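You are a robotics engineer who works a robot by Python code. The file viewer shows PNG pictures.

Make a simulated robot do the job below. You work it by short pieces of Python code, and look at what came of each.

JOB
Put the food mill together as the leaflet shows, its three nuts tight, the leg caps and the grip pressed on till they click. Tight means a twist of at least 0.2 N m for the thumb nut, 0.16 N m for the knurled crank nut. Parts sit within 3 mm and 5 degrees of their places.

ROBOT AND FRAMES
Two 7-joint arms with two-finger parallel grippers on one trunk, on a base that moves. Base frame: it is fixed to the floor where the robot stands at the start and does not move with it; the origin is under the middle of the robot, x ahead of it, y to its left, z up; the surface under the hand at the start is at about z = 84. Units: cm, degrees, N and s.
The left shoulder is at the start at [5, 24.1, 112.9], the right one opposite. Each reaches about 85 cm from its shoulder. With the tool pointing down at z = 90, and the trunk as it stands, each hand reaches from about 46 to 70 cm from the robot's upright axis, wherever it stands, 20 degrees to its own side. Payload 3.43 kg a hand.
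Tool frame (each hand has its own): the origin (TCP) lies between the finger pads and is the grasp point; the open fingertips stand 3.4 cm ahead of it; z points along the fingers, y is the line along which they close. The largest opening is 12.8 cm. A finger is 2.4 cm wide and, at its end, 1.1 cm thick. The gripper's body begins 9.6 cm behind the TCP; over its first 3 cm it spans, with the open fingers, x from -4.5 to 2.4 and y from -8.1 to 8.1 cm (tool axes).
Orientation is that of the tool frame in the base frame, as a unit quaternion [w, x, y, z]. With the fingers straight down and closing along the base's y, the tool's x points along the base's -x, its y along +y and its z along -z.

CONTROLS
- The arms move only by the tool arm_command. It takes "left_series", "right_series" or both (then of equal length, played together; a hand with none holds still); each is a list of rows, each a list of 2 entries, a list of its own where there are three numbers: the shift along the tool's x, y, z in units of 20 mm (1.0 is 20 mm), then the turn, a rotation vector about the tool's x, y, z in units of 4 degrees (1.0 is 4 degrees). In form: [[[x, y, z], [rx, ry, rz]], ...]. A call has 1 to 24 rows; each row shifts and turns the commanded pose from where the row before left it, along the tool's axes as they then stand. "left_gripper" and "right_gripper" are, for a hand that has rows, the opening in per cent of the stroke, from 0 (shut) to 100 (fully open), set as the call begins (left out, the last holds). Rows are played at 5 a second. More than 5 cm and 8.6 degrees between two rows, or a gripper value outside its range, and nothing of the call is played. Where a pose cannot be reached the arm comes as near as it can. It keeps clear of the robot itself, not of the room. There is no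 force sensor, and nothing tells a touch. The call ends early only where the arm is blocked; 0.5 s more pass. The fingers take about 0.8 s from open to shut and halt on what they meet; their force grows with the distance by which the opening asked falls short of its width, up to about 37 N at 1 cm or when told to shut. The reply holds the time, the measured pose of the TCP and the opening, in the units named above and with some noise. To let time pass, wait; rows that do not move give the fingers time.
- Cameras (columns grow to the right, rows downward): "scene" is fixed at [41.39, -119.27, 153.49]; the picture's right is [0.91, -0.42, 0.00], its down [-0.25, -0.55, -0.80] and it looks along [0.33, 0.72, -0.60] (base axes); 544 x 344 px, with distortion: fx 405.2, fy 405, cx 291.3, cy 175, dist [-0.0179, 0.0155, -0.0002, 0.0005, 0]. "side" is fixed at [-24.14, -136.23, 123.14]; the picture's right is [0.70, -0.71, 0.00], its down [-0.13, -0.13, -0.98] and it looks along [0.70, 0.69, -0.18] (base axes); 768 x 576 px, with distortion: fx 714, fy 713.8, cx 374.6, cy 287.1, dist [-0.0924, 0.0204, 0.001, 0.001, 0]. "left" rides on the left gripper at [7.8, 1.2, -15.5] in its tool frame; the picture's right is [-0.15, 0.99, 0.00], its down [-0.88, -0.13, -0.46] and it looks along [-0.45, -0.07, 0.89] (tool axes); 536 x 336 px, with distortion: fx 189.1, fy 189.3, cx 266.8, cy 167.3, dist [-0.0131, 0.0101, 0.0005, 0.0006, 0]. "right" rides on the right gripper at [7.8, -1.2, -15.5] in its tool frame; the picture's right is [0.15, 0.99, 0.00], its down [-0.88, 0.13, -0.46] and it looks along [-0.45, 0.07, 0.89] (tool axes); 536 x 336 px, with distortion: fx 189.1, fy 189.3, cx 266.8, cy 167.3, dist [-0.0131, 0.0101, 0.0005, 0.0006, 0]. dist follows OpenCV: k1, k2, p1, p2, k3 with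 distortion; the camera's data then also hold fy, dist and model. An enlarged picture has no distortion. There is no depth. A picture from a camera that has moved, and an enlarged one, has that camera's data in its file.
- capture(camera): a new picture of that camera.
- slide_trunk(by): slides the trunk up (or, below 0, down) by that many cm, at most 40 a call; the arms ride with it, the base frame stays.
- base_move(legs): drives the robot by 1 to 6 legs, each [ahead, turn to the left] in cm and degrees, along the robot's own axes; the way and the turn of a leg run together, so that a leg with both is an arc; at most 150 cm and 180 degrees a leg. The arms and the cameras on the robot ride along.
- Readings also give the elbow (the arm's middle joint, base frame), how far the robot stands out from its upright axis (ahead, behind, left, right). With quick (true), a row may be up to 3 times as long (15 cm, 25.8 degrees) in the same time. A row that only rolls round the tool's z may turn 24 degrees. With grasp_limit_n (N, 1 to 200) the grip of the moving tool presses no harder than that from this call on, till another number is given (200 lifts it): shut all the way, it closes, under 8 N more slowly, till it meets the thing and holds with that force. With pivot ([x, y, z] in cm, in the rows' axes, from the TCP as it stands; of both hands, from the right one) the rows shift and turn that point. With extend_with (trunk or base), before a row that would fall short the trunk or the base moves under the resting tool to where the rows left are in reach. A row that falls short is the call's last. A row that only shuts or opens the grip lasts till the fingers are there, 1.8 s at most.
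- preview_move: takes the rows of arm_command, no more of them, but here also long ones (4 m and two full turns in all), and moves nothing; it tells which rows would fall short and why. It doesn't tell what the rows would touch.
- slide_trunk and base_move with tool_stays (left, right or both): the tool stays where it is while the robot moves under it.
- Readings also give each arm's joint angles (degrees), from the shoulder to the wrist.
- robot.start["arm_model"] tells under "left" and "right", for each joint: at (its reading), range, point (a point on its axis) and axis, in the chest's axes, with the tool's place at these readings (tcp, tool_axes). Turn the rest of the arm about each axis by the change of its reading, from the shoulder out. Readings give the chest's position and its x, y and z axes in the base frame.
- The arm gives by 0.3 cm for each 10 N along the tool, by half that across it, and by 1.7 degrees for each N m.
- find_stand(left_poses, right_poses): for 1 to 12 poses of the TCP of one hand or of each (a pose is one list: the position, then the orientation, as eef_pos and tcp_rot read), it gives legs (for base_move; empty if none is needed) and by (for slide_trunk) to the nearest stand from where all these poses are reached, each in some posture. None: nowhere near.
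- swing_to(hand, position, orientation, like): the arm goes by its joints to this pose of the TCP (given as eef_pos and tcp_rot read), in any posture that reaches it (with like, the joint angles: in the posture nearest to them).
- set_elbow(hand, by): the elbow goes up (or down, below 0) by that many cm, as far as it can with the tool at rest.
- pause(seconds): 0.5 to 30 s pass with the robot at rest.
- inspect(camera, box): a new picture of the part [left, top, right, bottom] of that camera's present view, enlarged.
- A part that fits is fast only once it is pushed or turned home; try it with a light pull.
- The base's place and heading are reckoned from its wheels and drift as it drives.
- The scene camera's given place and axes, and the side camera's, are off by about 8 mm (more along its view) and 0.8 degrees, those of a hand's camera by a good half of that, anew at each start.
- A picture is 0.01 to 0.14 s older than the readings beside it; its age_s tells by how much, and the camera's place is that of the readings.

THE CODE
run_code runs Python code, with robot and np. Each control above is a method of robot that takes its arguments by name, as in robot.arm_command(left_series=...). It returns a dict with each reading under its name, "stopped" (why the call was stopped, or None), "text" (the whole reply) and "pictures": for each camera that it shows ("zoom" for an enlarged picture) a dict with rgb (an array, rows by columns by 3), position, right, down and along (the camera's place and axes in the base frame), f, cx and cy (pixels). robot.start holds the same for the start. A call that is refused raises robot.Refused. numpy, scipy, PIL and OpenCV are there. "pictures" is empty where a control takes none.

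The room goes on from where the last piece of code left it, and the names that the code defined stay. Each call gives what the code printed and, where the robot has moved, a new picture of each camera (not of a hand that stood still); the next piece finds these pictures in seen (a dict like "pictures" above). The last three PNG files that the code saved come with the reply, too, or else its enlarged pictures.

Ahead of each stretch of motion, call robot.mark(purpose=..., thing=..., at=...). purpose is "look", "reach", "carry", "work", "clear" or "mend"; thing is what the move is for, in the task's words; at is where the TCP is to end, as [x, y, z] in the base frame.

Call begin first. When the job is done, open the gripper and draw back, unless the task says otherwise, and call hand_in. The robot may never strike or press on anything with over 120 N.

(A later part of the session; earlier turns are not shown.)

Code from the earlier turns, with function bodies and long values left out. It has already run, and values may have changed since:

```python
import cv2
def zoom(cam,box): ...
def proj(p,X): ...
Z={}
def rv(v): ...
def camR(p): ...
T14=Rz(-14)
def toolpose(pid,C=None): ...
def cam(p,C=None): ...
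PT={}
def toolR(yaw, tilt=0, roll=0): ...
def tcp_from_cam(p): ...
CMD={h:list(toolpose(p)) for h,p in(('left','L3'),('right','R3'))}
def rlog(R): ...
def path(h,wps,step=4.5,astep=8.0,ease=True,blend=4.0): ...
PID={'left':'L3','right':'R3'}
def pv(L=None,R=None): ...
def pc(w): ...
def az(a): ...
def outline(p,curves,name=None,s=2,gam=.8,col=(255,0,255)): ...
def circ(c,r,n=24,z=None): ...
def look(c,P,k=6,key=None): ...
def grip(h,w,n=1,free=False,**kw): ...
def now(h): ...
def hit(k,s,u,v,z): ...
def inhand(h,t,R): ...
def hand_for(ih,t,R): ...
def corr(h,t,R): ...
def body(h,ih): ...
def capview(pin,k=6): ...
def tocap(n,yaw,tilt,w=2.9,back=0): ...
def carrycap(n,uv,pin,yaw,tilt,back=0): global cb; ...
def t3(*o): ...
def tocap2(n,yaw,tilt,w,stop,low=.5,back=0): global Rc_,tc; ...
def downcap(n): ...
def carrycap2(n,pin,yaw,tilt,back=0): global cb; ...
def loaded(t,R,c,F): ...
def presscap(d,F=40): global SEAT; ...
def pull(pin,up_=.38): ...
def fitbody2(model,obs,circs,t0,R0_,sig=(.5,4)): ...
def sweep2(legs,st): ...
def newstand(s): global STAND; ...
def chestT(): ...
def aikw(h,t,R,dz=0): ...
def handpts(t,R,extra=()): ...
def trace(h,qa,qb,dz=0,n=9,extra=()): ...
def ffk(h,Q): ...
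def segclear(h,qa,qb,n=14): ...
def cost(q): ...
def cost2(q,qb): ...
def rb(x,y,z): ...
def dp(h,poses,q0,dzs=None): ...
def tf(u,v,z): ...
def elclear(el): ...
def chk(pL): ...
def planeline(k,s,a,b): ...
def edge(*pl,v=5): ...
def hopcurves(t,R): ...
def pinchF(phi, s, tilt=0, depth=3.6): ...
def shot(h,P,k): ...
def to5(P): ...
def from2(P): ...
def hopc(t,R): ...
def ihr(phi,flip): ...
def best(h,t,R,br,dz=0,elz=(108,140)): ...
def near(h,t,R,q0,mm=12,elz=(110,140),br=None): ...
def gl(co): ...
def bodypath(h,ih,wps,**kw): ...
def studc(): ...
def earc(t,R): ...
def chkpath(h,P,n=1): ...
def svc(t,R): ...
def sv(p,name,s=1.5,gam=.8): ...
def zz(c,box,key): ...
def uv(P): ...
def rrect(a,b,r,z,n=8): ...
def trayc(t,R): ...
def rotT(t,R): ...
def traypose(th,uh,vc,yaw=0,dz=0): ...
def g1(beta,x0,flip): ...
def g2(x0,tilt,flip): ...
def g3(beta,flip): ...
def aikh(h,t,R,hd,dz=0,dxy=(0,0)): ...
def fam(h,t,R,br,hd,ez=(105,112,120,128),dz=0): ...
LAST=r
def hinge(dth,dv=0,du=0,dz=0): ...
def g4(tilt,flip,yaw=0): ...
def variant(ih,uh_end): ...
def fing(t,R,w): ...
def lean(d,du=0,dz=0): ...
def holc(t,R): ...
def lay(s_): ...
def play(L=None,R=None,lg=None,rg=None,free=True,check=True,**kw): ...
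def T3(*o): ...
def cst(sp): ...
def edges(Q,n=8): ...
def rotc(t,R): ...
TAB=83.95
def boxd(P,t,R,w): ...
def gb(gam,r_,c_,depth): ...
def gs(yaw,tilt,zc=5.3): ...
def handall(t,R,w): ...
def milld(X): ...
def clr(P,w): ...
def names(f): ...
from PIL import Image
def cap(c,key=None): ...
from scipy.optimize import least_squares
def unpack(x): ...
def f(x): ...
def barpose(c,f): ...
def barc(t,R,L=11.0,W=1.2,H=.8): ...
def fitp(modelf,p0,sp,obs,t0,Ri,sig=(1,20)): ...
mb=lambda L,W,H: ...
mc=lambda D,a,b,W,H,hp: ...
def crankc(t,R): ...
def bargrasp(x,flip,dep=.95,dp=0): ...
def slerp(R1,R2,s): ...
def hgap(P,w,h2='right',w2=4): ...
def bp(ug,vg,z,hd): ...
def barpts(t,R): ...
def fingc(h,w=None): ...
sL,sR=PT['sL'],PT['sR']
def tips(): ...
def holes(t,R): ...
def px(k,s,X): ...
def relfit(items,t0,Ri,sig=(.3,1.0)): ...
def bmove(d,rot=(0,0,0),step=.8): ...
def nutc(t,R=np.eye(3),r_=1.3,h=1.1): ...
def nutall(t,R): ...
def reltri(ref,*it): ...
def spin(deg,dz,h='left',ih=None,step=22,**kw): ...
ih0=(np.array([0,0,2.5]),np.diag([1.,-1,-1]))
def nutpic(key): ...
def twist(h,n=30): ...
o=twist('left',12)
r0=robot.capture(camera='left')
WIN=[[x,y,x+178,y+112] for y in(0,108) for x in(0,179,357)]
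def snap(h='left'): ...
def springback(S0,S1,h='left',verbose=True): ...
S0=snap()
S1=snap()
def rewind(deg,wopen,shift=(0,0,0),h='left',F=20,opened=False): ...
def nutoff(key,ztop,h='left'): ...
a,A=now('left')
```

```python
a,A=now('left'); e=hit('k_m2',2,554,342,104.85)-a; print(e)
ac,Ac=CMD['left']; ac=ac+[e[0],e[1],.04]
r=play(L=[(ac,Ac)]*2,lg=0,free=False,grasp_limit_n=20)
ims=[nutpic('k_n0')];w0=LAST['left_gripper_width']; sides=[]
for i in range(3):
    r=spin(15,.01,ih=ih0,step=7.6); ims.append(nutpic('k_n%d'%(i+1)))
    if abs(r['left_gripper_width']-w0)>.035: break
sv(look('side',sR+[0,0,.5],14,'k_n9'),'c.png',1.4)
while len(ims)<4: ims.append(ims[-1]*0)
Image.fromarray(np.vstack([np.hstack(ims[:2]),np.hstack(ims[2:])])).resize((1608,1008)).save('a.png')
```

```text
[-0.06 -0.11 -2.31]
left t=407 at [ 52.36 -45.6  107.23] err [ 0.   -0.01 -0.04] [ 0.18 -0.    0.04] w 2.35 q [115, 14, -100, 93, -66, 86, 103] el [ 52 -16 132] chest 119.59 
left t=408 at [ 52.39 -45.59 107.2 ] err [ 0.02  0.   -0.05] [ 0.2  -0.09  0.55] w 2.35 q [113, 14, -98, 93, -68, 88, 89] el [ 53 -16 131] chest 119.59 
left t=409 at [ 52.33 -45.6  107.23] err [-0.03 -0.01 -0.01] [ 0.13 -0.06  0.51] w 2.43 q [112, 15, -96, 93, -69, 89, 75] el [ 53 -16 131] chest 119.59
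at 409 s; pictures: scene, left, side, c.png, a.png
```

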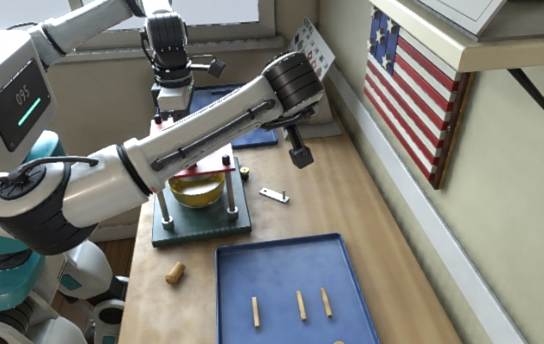

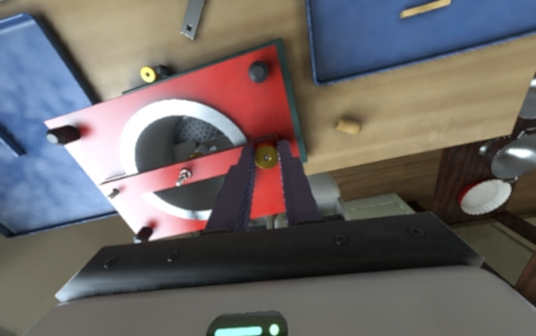

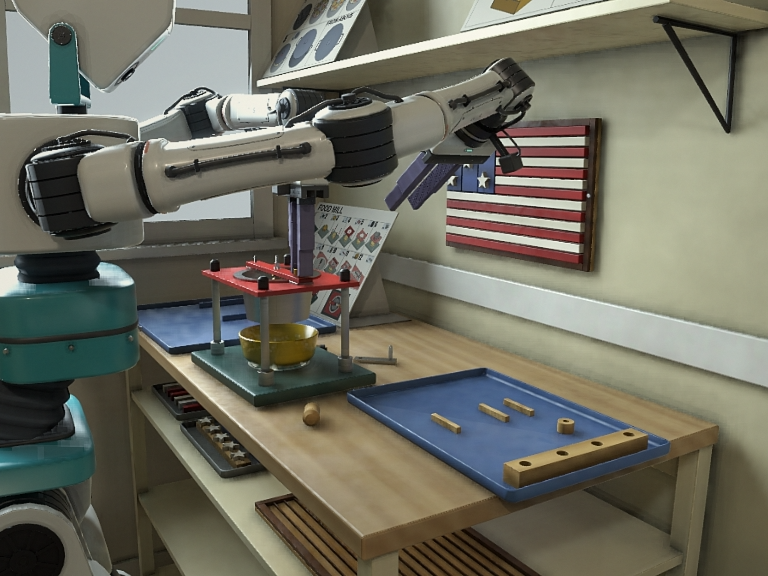

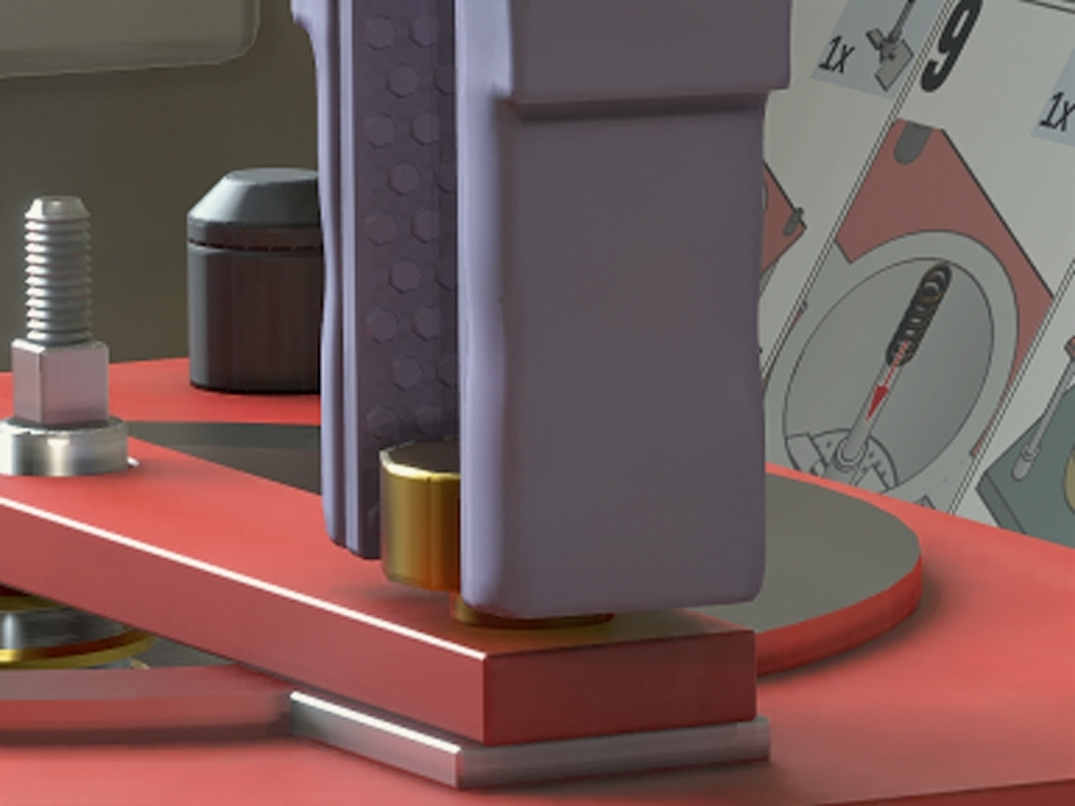

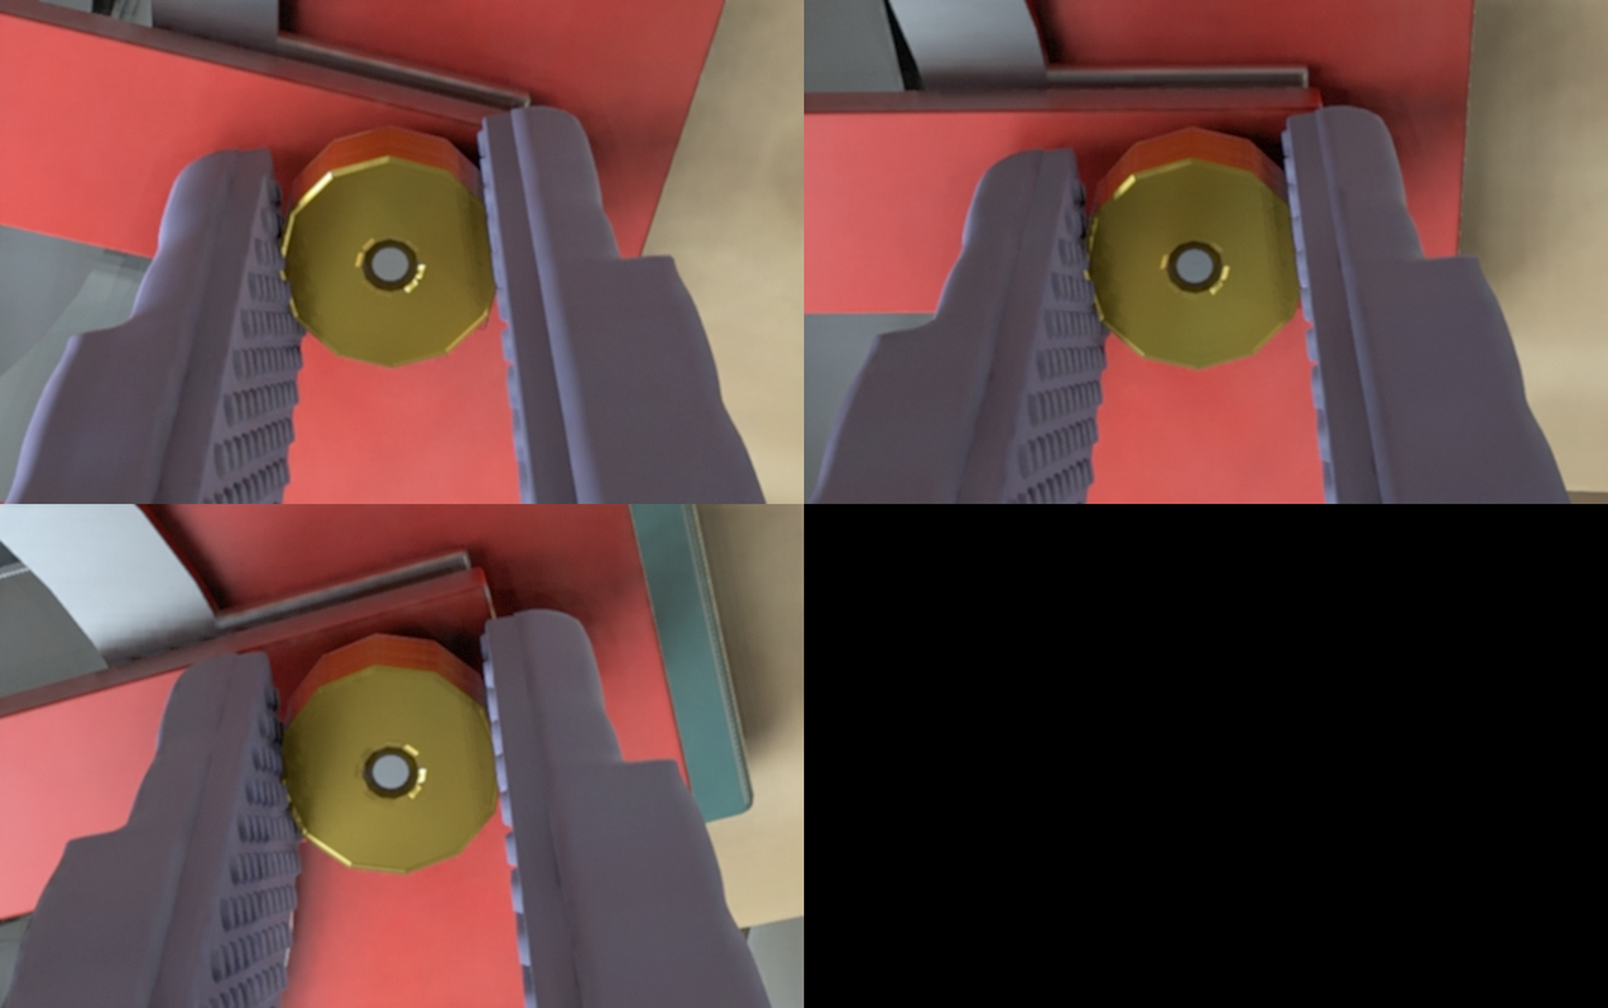

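```python
np.set_printoptions(precision=3,suppress=True)
S0=snap(); S0b=snap(); x=springback(S0,S0b)
Image.fromarray(np.vstack([np.hstack([p['rgb'] for p in S0[:3]]),np.hstack([p['rgb'] for p in S0[3:]])])).save('a.png')
print([np.abs(a['rgb'].astype(float)-b['rgb']).mean().round(2) for a,b in zip(S0,S0b)])
np.set_printoptions(precision=2,suppress=True)
sv(cap('scene'),'b.png',2)
```

```text
n 31 shift [ 0.007 -0.015  0.003] turn [0.021 0.02  0.002] med res 0.06 => torque -0.00 N m
[2.29, 3.11, 6.26, 10.91, 2.46, 1.0]
at 409 s; pictures: a.png, b.png
```

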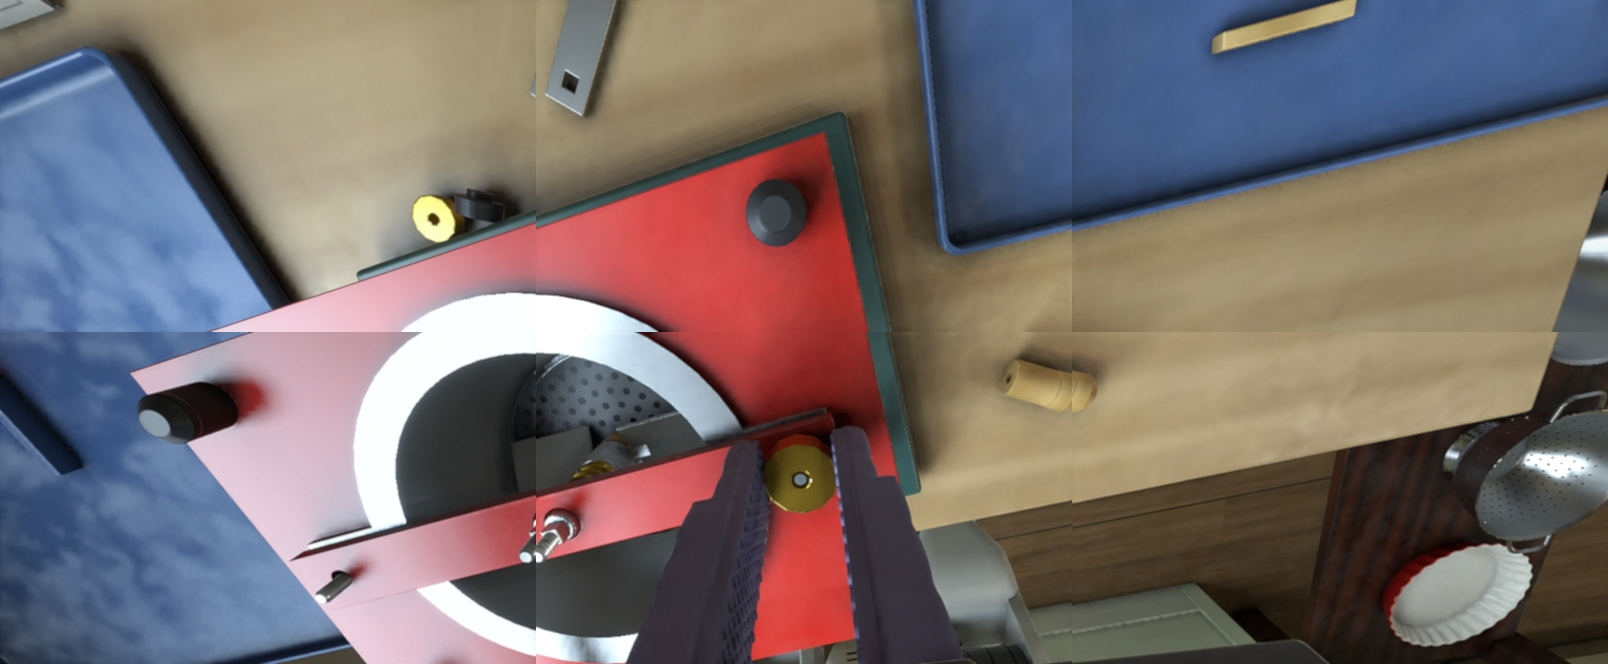

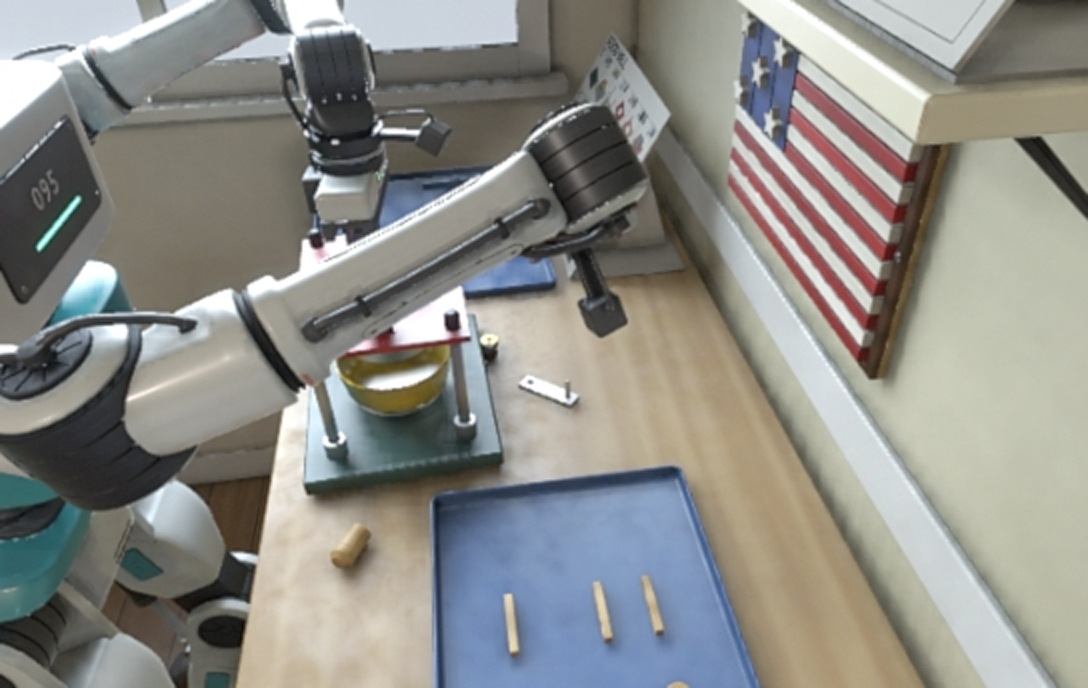

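```python
np.set_printoptions(precision=3,suppress=True)
robot.mark(purpose='clear',thing='thumb nut',at=(CMD['left'][0]+[0,0,4]).tolist())
r=grip('left',3.3)
S1=snap(); x=springback(S0,S1); x=springback(S0b,S1)
np.set_printoptions(precision=2,suppress=True)
sv(look('side',sR+[0,0,.5],14,'k_o1'),'c.png',1.4)
Image.fromarray(nutpic('k_o2')).resize((1072,672)).save('a.png')
```

```text
left t=410 at [ 52.391 -45.588 107.238] err [ 0.028  0.002 -0.006] [ 0.201 -0.123 -0.088] w 3.31 q [112, 15, -96, 93, -69, 89, 74] el [ 53 -16 131] chest 119.59 
n 31 shift [-0.022 -0.01   0.017] turn [ 0.004 -0.034 -0.537] med res 0.14 => torque 0.32 N m
n 31 shift [-0.04   0.008  0.016] turn [-0.029 -0.076 -0.54 ] med res 0.12 => torque 0.32 N m
at 410 s; pictures: scene, left, side, c.png, a.png
```

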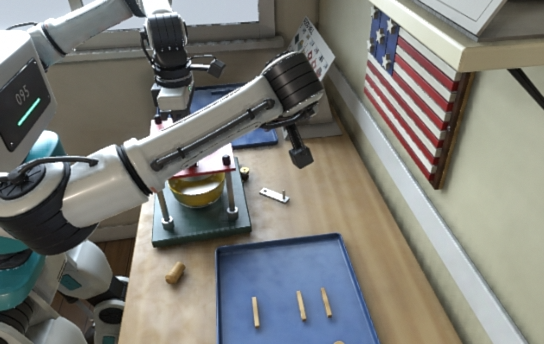

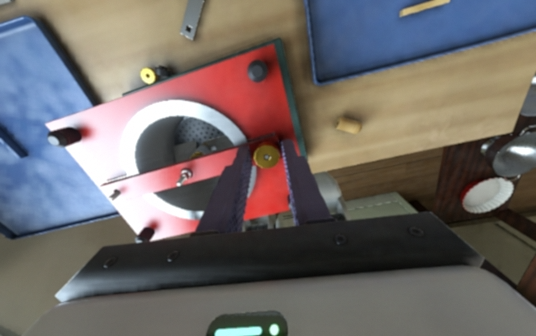

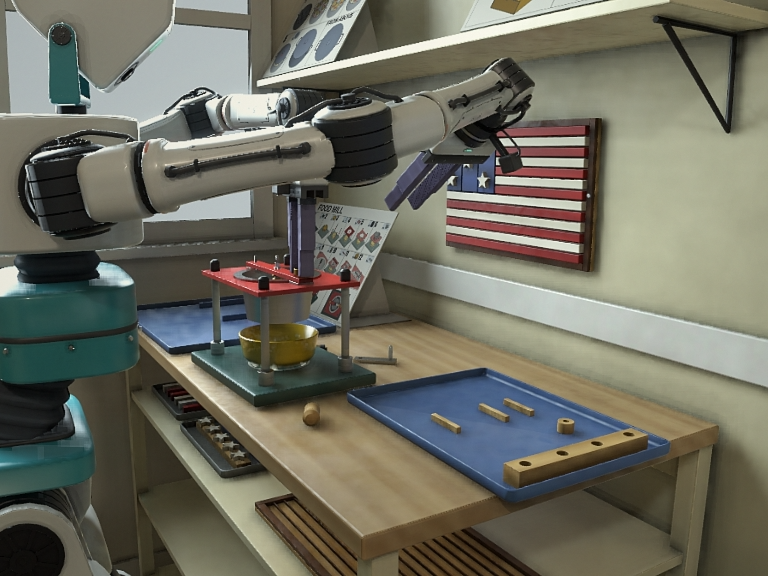

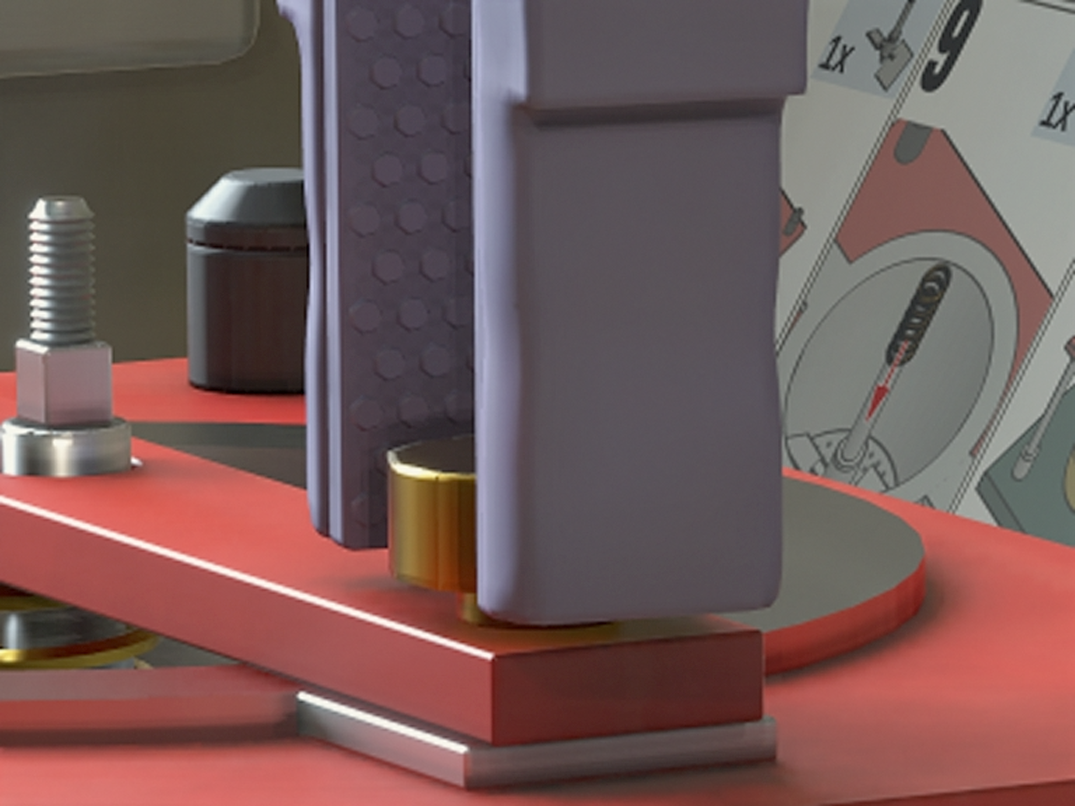

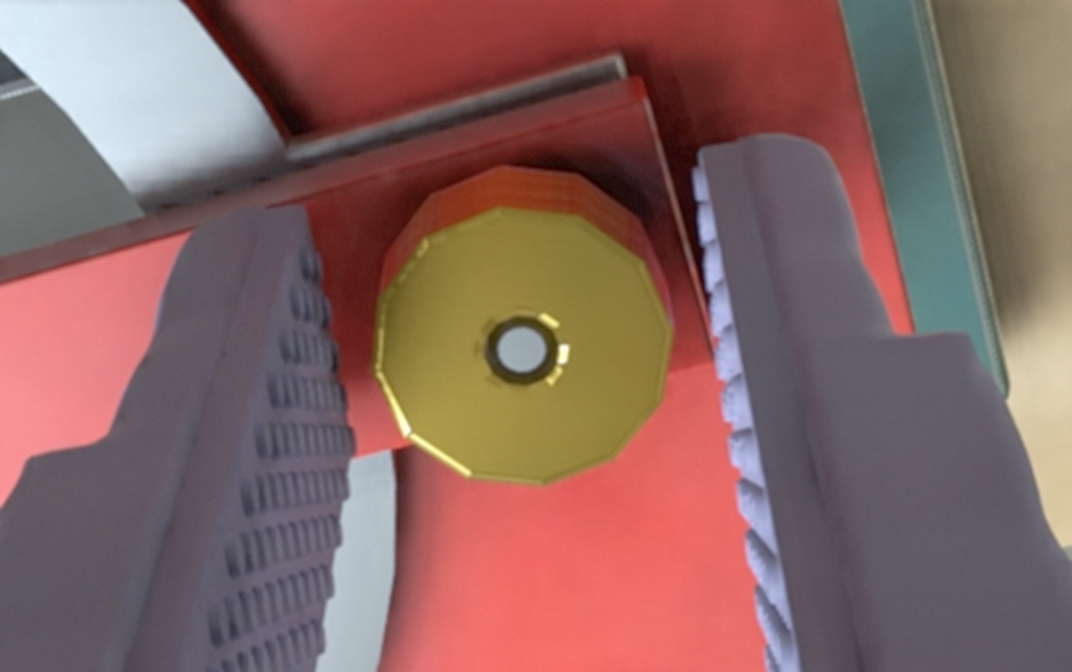

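```python
np.set_printoptions(precision=3,suppress=True)
robot.mark(purpose='work',thing='thumb nut',at=CMD['left'][0].tolist())
r=grip('left',0,n=2,grasp_limit_n=30); ims=[nutpic('k_o3')]
r=spin(8,.005,ih=ih0,step=4); ims.append(nutpic('k_o4'))
S0=snap()
robot.mark(purpose='clear',thing='thumb nut',at=(CMD['left'][0]+[0,0,4]).tolist())
r=grip('left',3.3)
S1=snap(); x=springback(S0,S1)
np.set_printoptions(precision=2,suppress=True)
Image.fromarray(np.hstack(ims)).resize((1608,504)).save('a.png')
N2=PT['nut2']; KN=tf(74.2,-16.3,85.05)
outline(look('scene',tf(74,-14.5,85),10,'k_o5'),nutc(N2),'b.png',2)
outline(look('left',tf(74,-14.5,85),8,'k_o6'),nutc(N2),'c.png',2)
```

```text
left t=412 at [ 52.389 -45.606 107.231] err [ 0.025 -0.017 -0.013] [ 0.167 -0.118 -0.004] w 2.42 q [112, 15, -96, 93, -69, 89, 74] el [ 53 -16 131] chest 119.59 
left t=412 at [ 52.395 -45.584 107.239] err [ 0.031  0.005 -0.   ] [ 0.212 -0.161  0.609] w 2.47 q [111, 15, -95, 93, -70, 90, 67] el [ 53 -16 130] chest 119.59 
left t=413 at [ 52.383 -45.629 107.238] err [ 0.019 -0.04  -0.001] [ 0.135 -0.171  0.124] w 3.25 q [111, 15, -95, 93, -70, 90, 67] el [ 53 -16 130] chest 119.59 
n 27 shift [ 0.007 -0.026 -0.02 ] turn [ 0.035  0.009 -0.588] med res 0.14 => torque 0.35 N m
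at 413 s; pictures: scene, left, side, a.png, b.png, c.png
```

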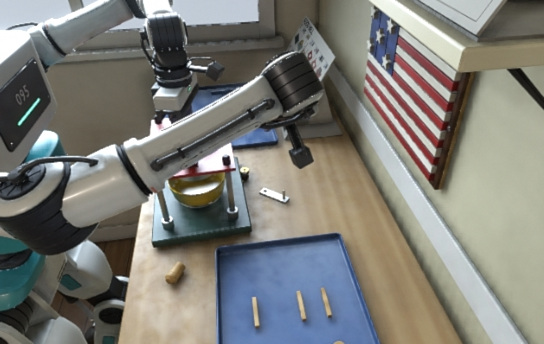

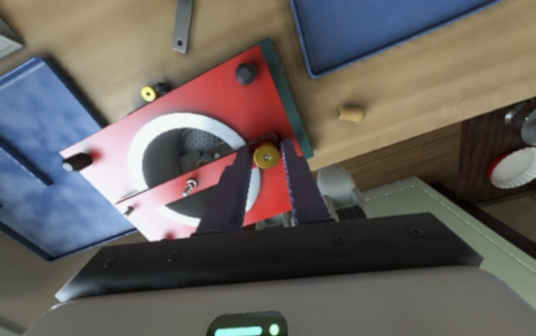

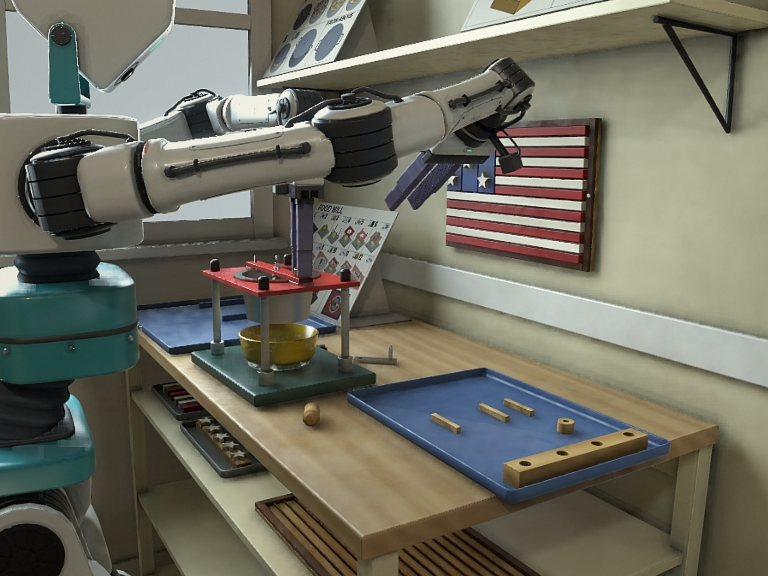

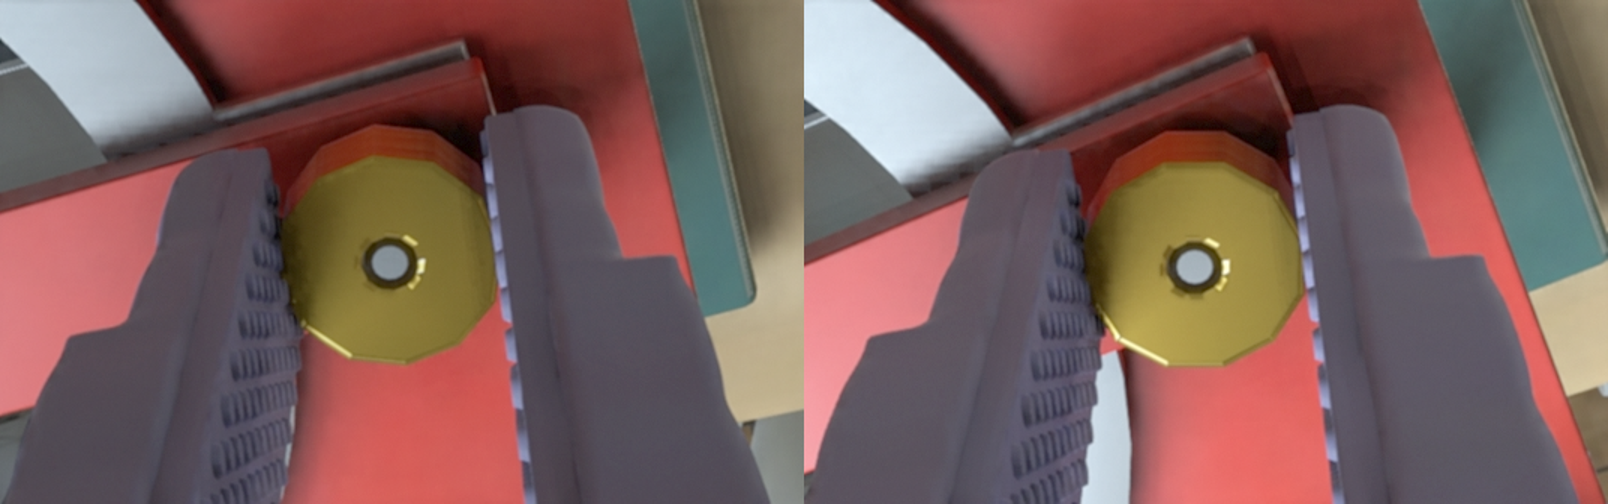

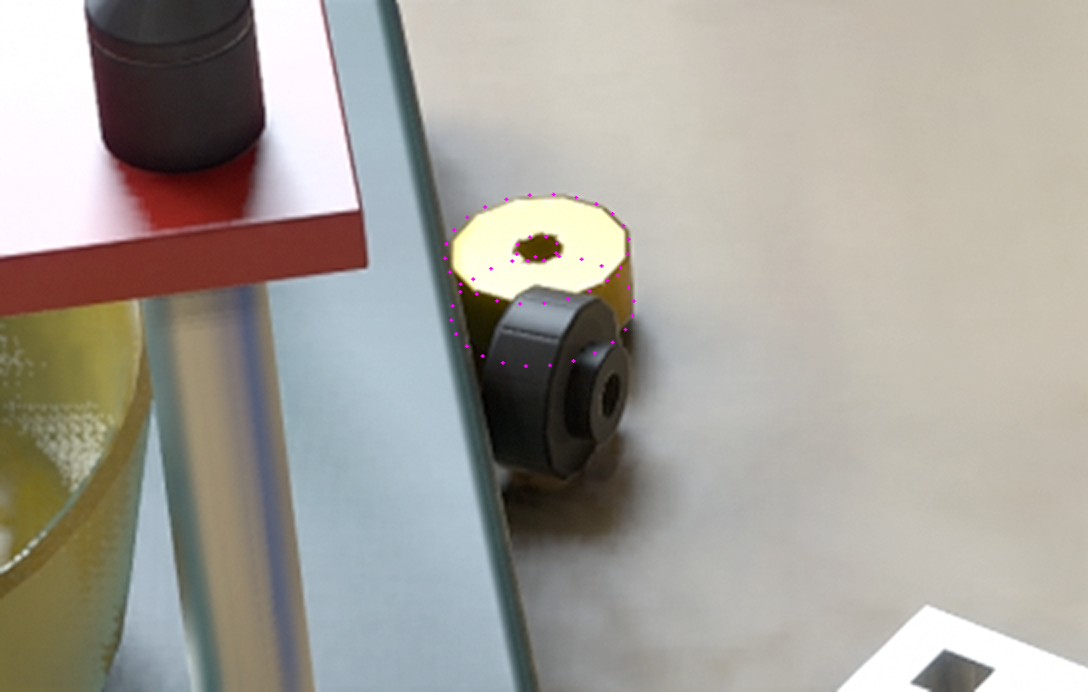

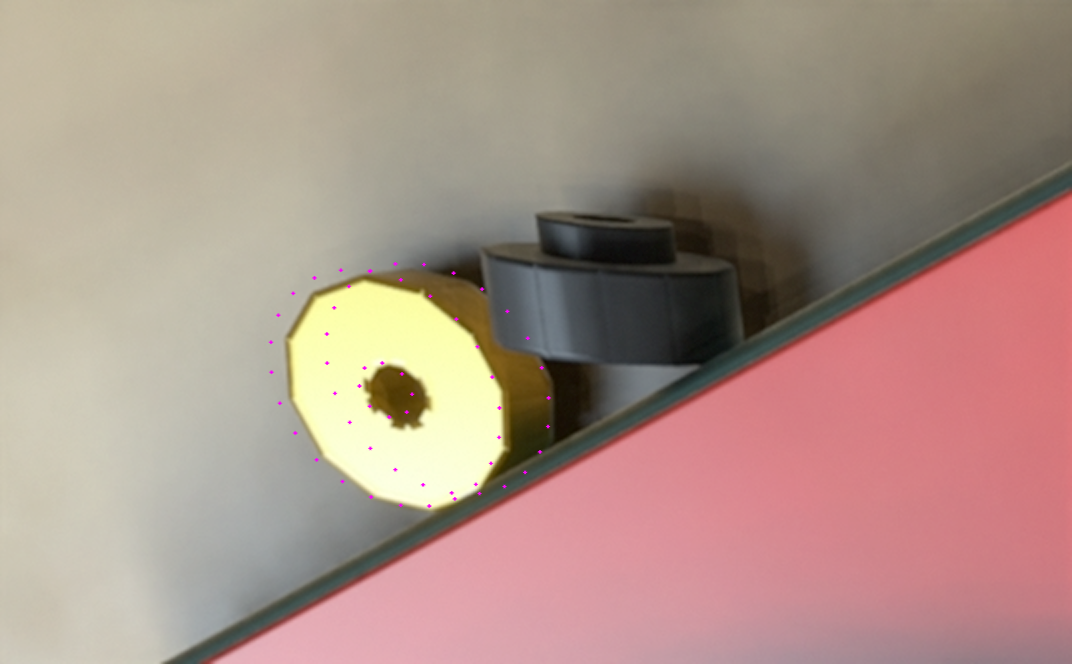

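```python
X,e=t3(('k_o5',2,610,395),('k_o6',2,605,219)); print('boss face',uv(X),e)
X2,e=t3(('k_o5',2,538,247),('k_o6',2,398,396)); print('nut2',uv(X2),e,uv(hit('k_o5',2,538,247,85.34)),uv(hit('k_o6',2,398,396,85.34)))
print('rim front ends',uv(hit('k_o6',2,481,250,85.1)),uv(hit('k_o6',2,737,266,85.1)),'top back',uv(hit('k_o6',2,600,362,86.1)),'top front',uv(hit('k_o6',2,600,270,86.1)))
print('base edge',[uv(hit('k_o5',2,u,v,86.15)).round(2) for u,v in((398,5),(470,330),(540,690))],[uv(hit('k_o6',2,u,v,86.15)).round(2) for u,v in((165,662),(1070,163))])
def knc(t,R,r_=1.15,h=.95,rb=.62,hb=.35):
    # origin: centre of the flat (top) face, z towards the top
    return [t+circ([0,0,0],q,n,z)@R.T for q,n,z in((r_,24,0),(r_,24,-h),(rb,12,-h),(rb,12,-h-hb))]
def axR(ax):
    z=np.array(ax,float); z/=np.linalg.norm(z); x=np.cross([0,0,1.],z) if abs(z[2])<.9 else np.array([1.,0,0]); x-=z*(x@z); x/=np.linalg.norm(x); return np.c_[x,np.cross(z,x),z]
fa,fb=hit('k_o6',2,481,250,85.1),hit('k_o6',2,737,266,85.1); d=(fb-fa)/np.linalg.norm(fb-fa); nb=np.cross([0,0,1.],d); nb*=np.sign(nb@T14[:,0]); print('boss dir',uv(nb),np.linalg.norm(fb-fa))
tKN=X-1.3*nb; RKN=axR(-nb)
outline(Z['k_o5'],knc(tKN,RKN),'b.png',2); outline(Z['k_o6'],knc(tKN,RKN),'c.png',2)
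outline(look('side',tKN,14,'k_o7'),knc(tKN,RKN)+nutc(N2),'a.png',1.4)
```

```text
boss face [[ 74.71 -16.08  85.21]] 0.06921552250179472
nut2 [[ 74.04 -12.78  85.45]] 0.07537741630762955 [[ 74.13 -12.61  85.34]] [[ 73.98 -12.74  85.34]]
rim front ends [[ 74.94 -14.51  85.1 ]] [[ 73.67 -17.15  85.1 ]] top back [[ 73.29 -15.57  86.1 ]] top front [[ 74.09 -16.17  86.1 ]]
base edge [array([[72.64, -7.42, 86.15]]), array([[ 72.97, -15.45,  86.15]]), array([[ 73.17, -23.39,  86.15]])] [array([[72.51, -8.71, 86.15]]), array([[ 73.  , -21.7 ,  86.15]])]
boss dir [[ 0.9  -0.43  0.  ]] 2.934398296028084
at 413 s; pictures: b.png, c.png, a.png
```

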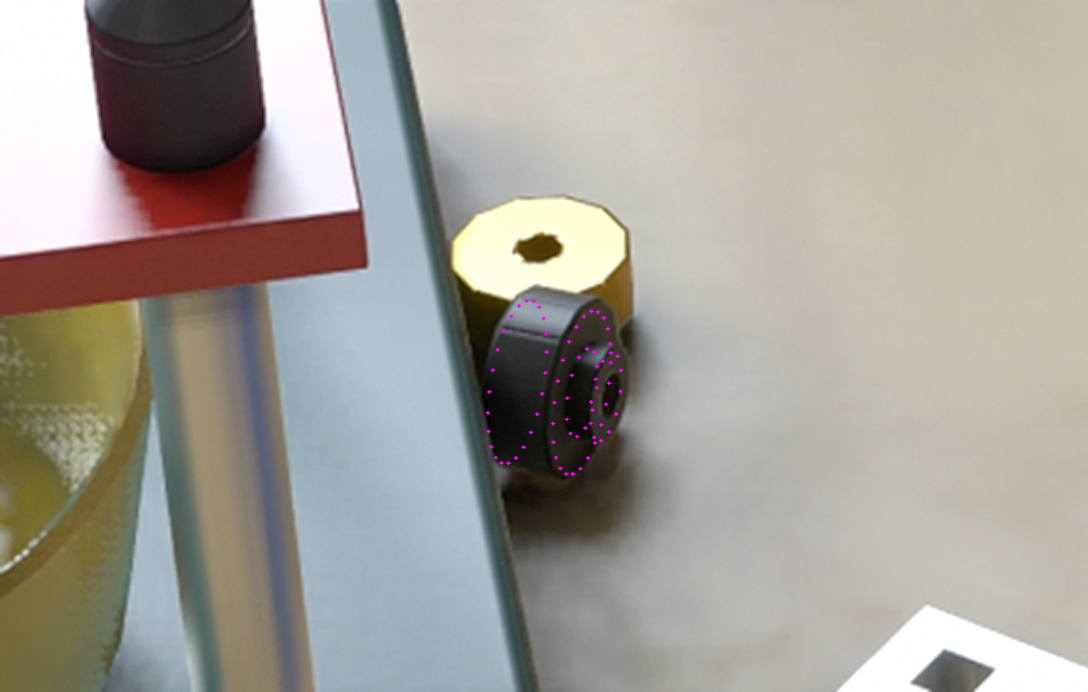

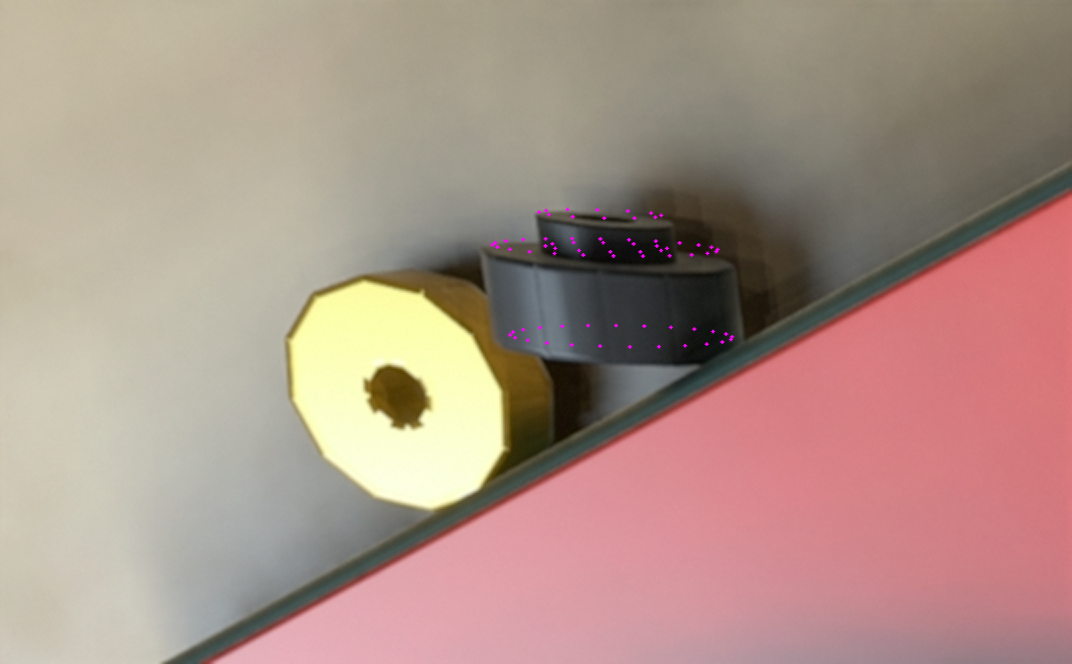

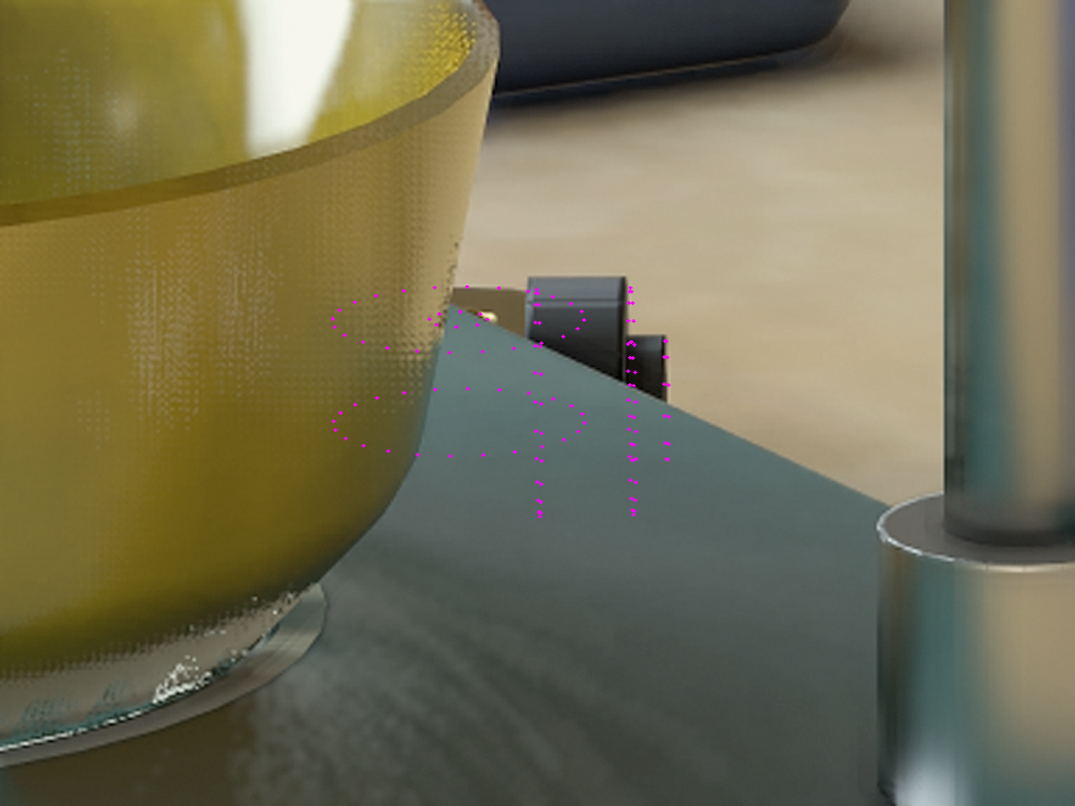

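```python
nb=tf(np.cos(np.radians(-28)),np.sin(np.radians(-28)),0); tKN=X-1.4*nb; tKN[2]=85.2; RKN=axR(-nb); print('back face centre',uv(tKN))
def knc(t,R): return [t+circ([0,0,0],q,n,z)@R.T for q,n,z in((1.3,24,0),(1.3,24,-1.0),(.7,12,-1.0),(.7,12,-1.4))]
N2=tf(74.08,-12.68,85.34)
RT_=toolR(168,-18); print(uv(RT_.T))
WO=3.2
sy=np.sign(RT_[:,1]@-T14[:,1])   # side of the -v finger
corner=np.array([1.17,sy*(WO/2+1.0),3.4])
C0=tKN-.12*nb; C0[2]=86.1
tP=C0-RT_@corner; print('TCP',uv(tP))
a,A=CMD['left']
hv=tP-1.3*RT_[:,2]
PA=path('left',[(a+[0,0,4.5],A,2.5),(tf(76,-14,112),toolR(168,-8)),(hv-13*RT_[:,2]+tf(.5,0,0),RT_),(hv,RT_,2.8)],blend=4)
chkpath('left',PA,2); clr(PA,WO); print(hgap(PA,WO)); pv(L=PA)
print(milld(handall(tP,RT_,WO)[72:]).min())
```

```text
back face centre [[ 73.48 -15.43  85.2 ]]
[[ 0.95  0.03  0.31]
 [ 0.03 -1.    0.  ]
 [ 0.31  0.01 -0.95]]
TCP [[ 71.12 -12.85  88.97]]
[ 52.4 -45.6 108.6] low 105.2 ([113, 14, -95, 92, -68, 90, 66], array([ 52., -16., 131.]))
[ 56.7 -42.3 111.8] low 108.3 ([115, 20, -94, 89, -69, 94, 62], array([ 52., -12., 132.]))
[ 63.6 -37.1 111.9] low 108.4 ([114, 28, -96, 86, -73, 95, 57], array([ 52.,  -8., 131.]))
[ 68.7 -31.5 110.2] low 106.7 ([113, 36, -98, 88, -80, 91, 56], array([ 52.,  -4., 129.]))
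[ 63.8 -29.5 104.4] low 100.8 ([110, 47, -100, 111, -91, 84, 70], array([ 51.,   1., 127.]))
[ 63.  -29.1  99.2] low 95.6 ([103, 49, -101, 117, -100, 80, 75], array([ 51.,   2., 124.]))
[ 64.5 -29.4  94. ] low 90.4 ([95, 48, -102, 113, -108, 76, 74], array([ 52.,   1., 121.]))
[ 65.5 -29.6  90.2] low 86.6 ([89, 46, -102, 110, -112, 73, 74], array([ 52.,   1., 119.]))
[ 65.5 -29.6  90.2] low 86.6 ([89, 46, -102, 110, -112, 73, 74], array([ 52.,   1., 119.]))
mill gap [1.7, 3.4, 4.0, 6.0, 6.0, 5.8, 4.5, 1.1, 0.0, 0.0, 0.0, 0.0, 0.0, 0.0, 0.0] low 86.6
[7.5, 10.0, 9.2, 10.5, 13.1, 15.8, 18.5, 19.3, 20.0, 20.5, 20.8, 21.2, 21.9, 22.9, 23.5]
15 rows: every row is in reach
0.0
at 413 s; pictures: scene, side
```

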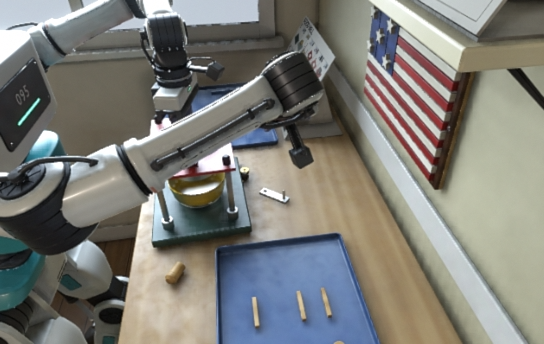

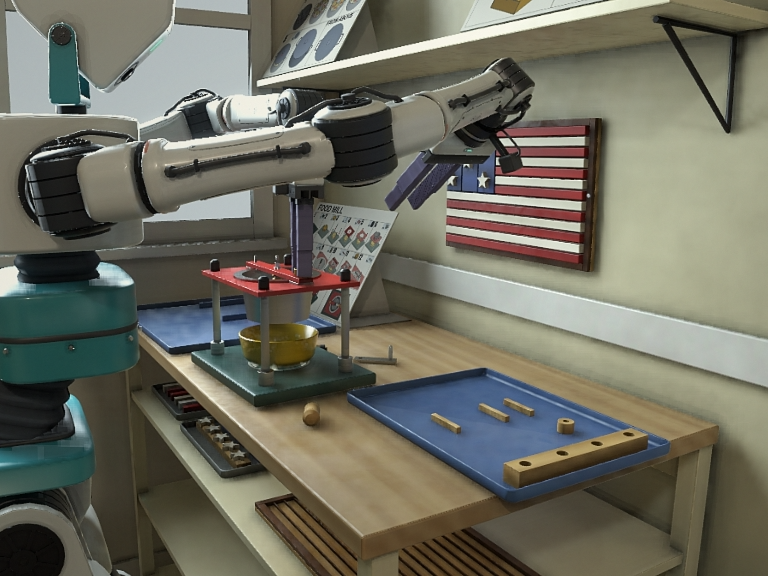

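```python
RT_=toolR(168,18); print(uv(RT_.T))
tP=C0-RT_@corner; print('TCP',uv(tP))
hv=tP-1.3*RT_[:,2]
PA=path('left',[(a+[0,0,4.5],A,2.5),(tf(77.5,-14,112.5),toolR(168,6)),(tf(77,-13,100),RT_),(hv,RT_,2.8)],blend=4)
chkpath('left',PA,2); clr(PA,WO); print(hgap(PA,WO)); pv(L=PA)
print(milld(handall(tP,RT_,WO)[72:]).min())
```

```text
[[ 0.95  0.03 -0.31]
 [ 0.03 -1.    0.  ]
 [-0.31 -0.01 -0.95]]
TCP [[ 73.22 -12.77  89.7 ]]
[ 52.4 -45.6 108.6] low 105.2 ([113, 14, -95, 92, -68, 90, 66], array([ 52., -16., 131.]))
[ 57.  -42.4 111.9] low 108.5 ([114, 19, -94, 84, -66, 96, 60], array([ 52., -13., 132.]))
[ 64.4 -37.4 112.2] low 108.7 ([112, 23, -96, 72, -68, 101, 50], array([ 53., -11., 130.]))
[ 71.3 -32.5 110.9] low 107.3 ([110, 21, -102, 53, -68, 104, 37], array([ 53., -12., 130.]))
[ 71.6 -31.5 102.8] low 99.2 ([101, 19, -103, 46, -68, 103, 32], array([ 54., -14., 125.]))
[ 70.6 -30.9  97.3] low 93.7 ([96, 20, -104, 48, -68, 100, 32], array([ 55., -13., 122.]))
[ 68.8 -30.3  92.1] low 88.5 ([92, 24, -105, 56, -70, 94, 36], array([ 55., -11., 120.]))
[ 68.3 -30.2  90.9] low 87.3 ([91, 25, -105, 58, -71, 92, 37], array([ 55., -11., 119.]))
mill gap [1.7, 3.5, 4.3, 6.2, 6.5, 6.5, 6.6, 4.9, 4.9, 5.1, 4.3, 3.4, 2.0, 1.5] low 87.3
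[7.6, 9.8, 8.7, 10.1, 12.7, 15.4, 18.0, 18.3, 18.7, 18.9, 19.4, 20.3, 21.5, 22.1]
14 rows: every row is in reach
2.00822635346033
at 413 s; pictures: scene, side
```

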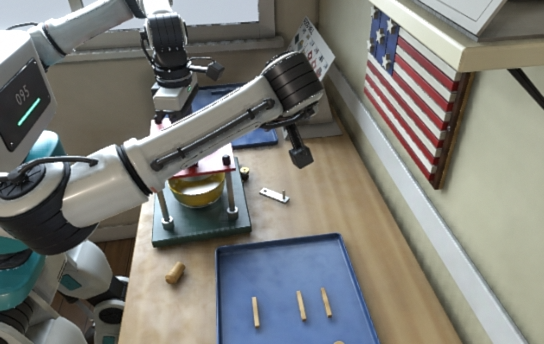

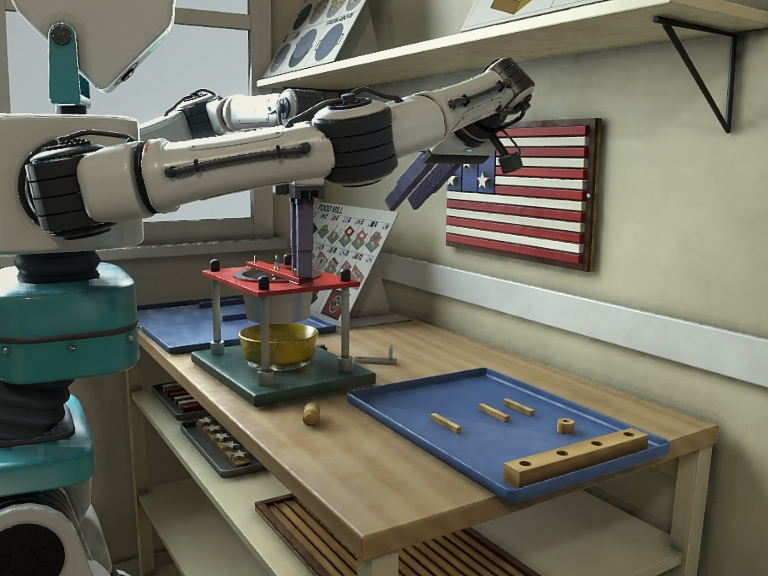

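```python
hv=tP+[0,0,.9]
PA=path('left',[(a+[0,0,4.5],A,2.5),(tf(77.5,-14,112.5),toolR(168,6)),(tf(76.5,-13,100),RT_),(hv,RT_,2.8)],blend=4)
assert min(milld(handall(t,R,WO)).min() for t,R in PA)>.8
robot.mark(purpose='mend',thing='crank nut',at=tP.tolist())
r=play(L=PA)
a,A=now('left'); cn=a+A@corner; print('corner',uv(cn))
cv_=[knc(tKN,RKN),nutc(N2),fingc('left')]; cv_=sum(cv_,[])
outline(look('left',tKN+tf(0,1.5,0),4,'k_p1'),cv_,'a.png',2)
outline(look('scene',tKN+[0,0,1],12,'k_p2'),cv_,'b.png',2)
outline(look('side',tKN+[0,0,1],16,'k_p3'),cv_,'c.png',1.4)
```

```text
left t=416 at [ 67.91 -29.87  90.65] err [-0.04  0.24  0.06] [ 0.1  -0.04  0.05] w 3.25 q [89, 26, -103, 60, -73, 92, 38] el [ 55 -10 119] chest 119.91 
corner [[ 73.28 -15.14  87.05]]
at 417 s; pictures: scene, left, side, a.png, b.png, c.png
```

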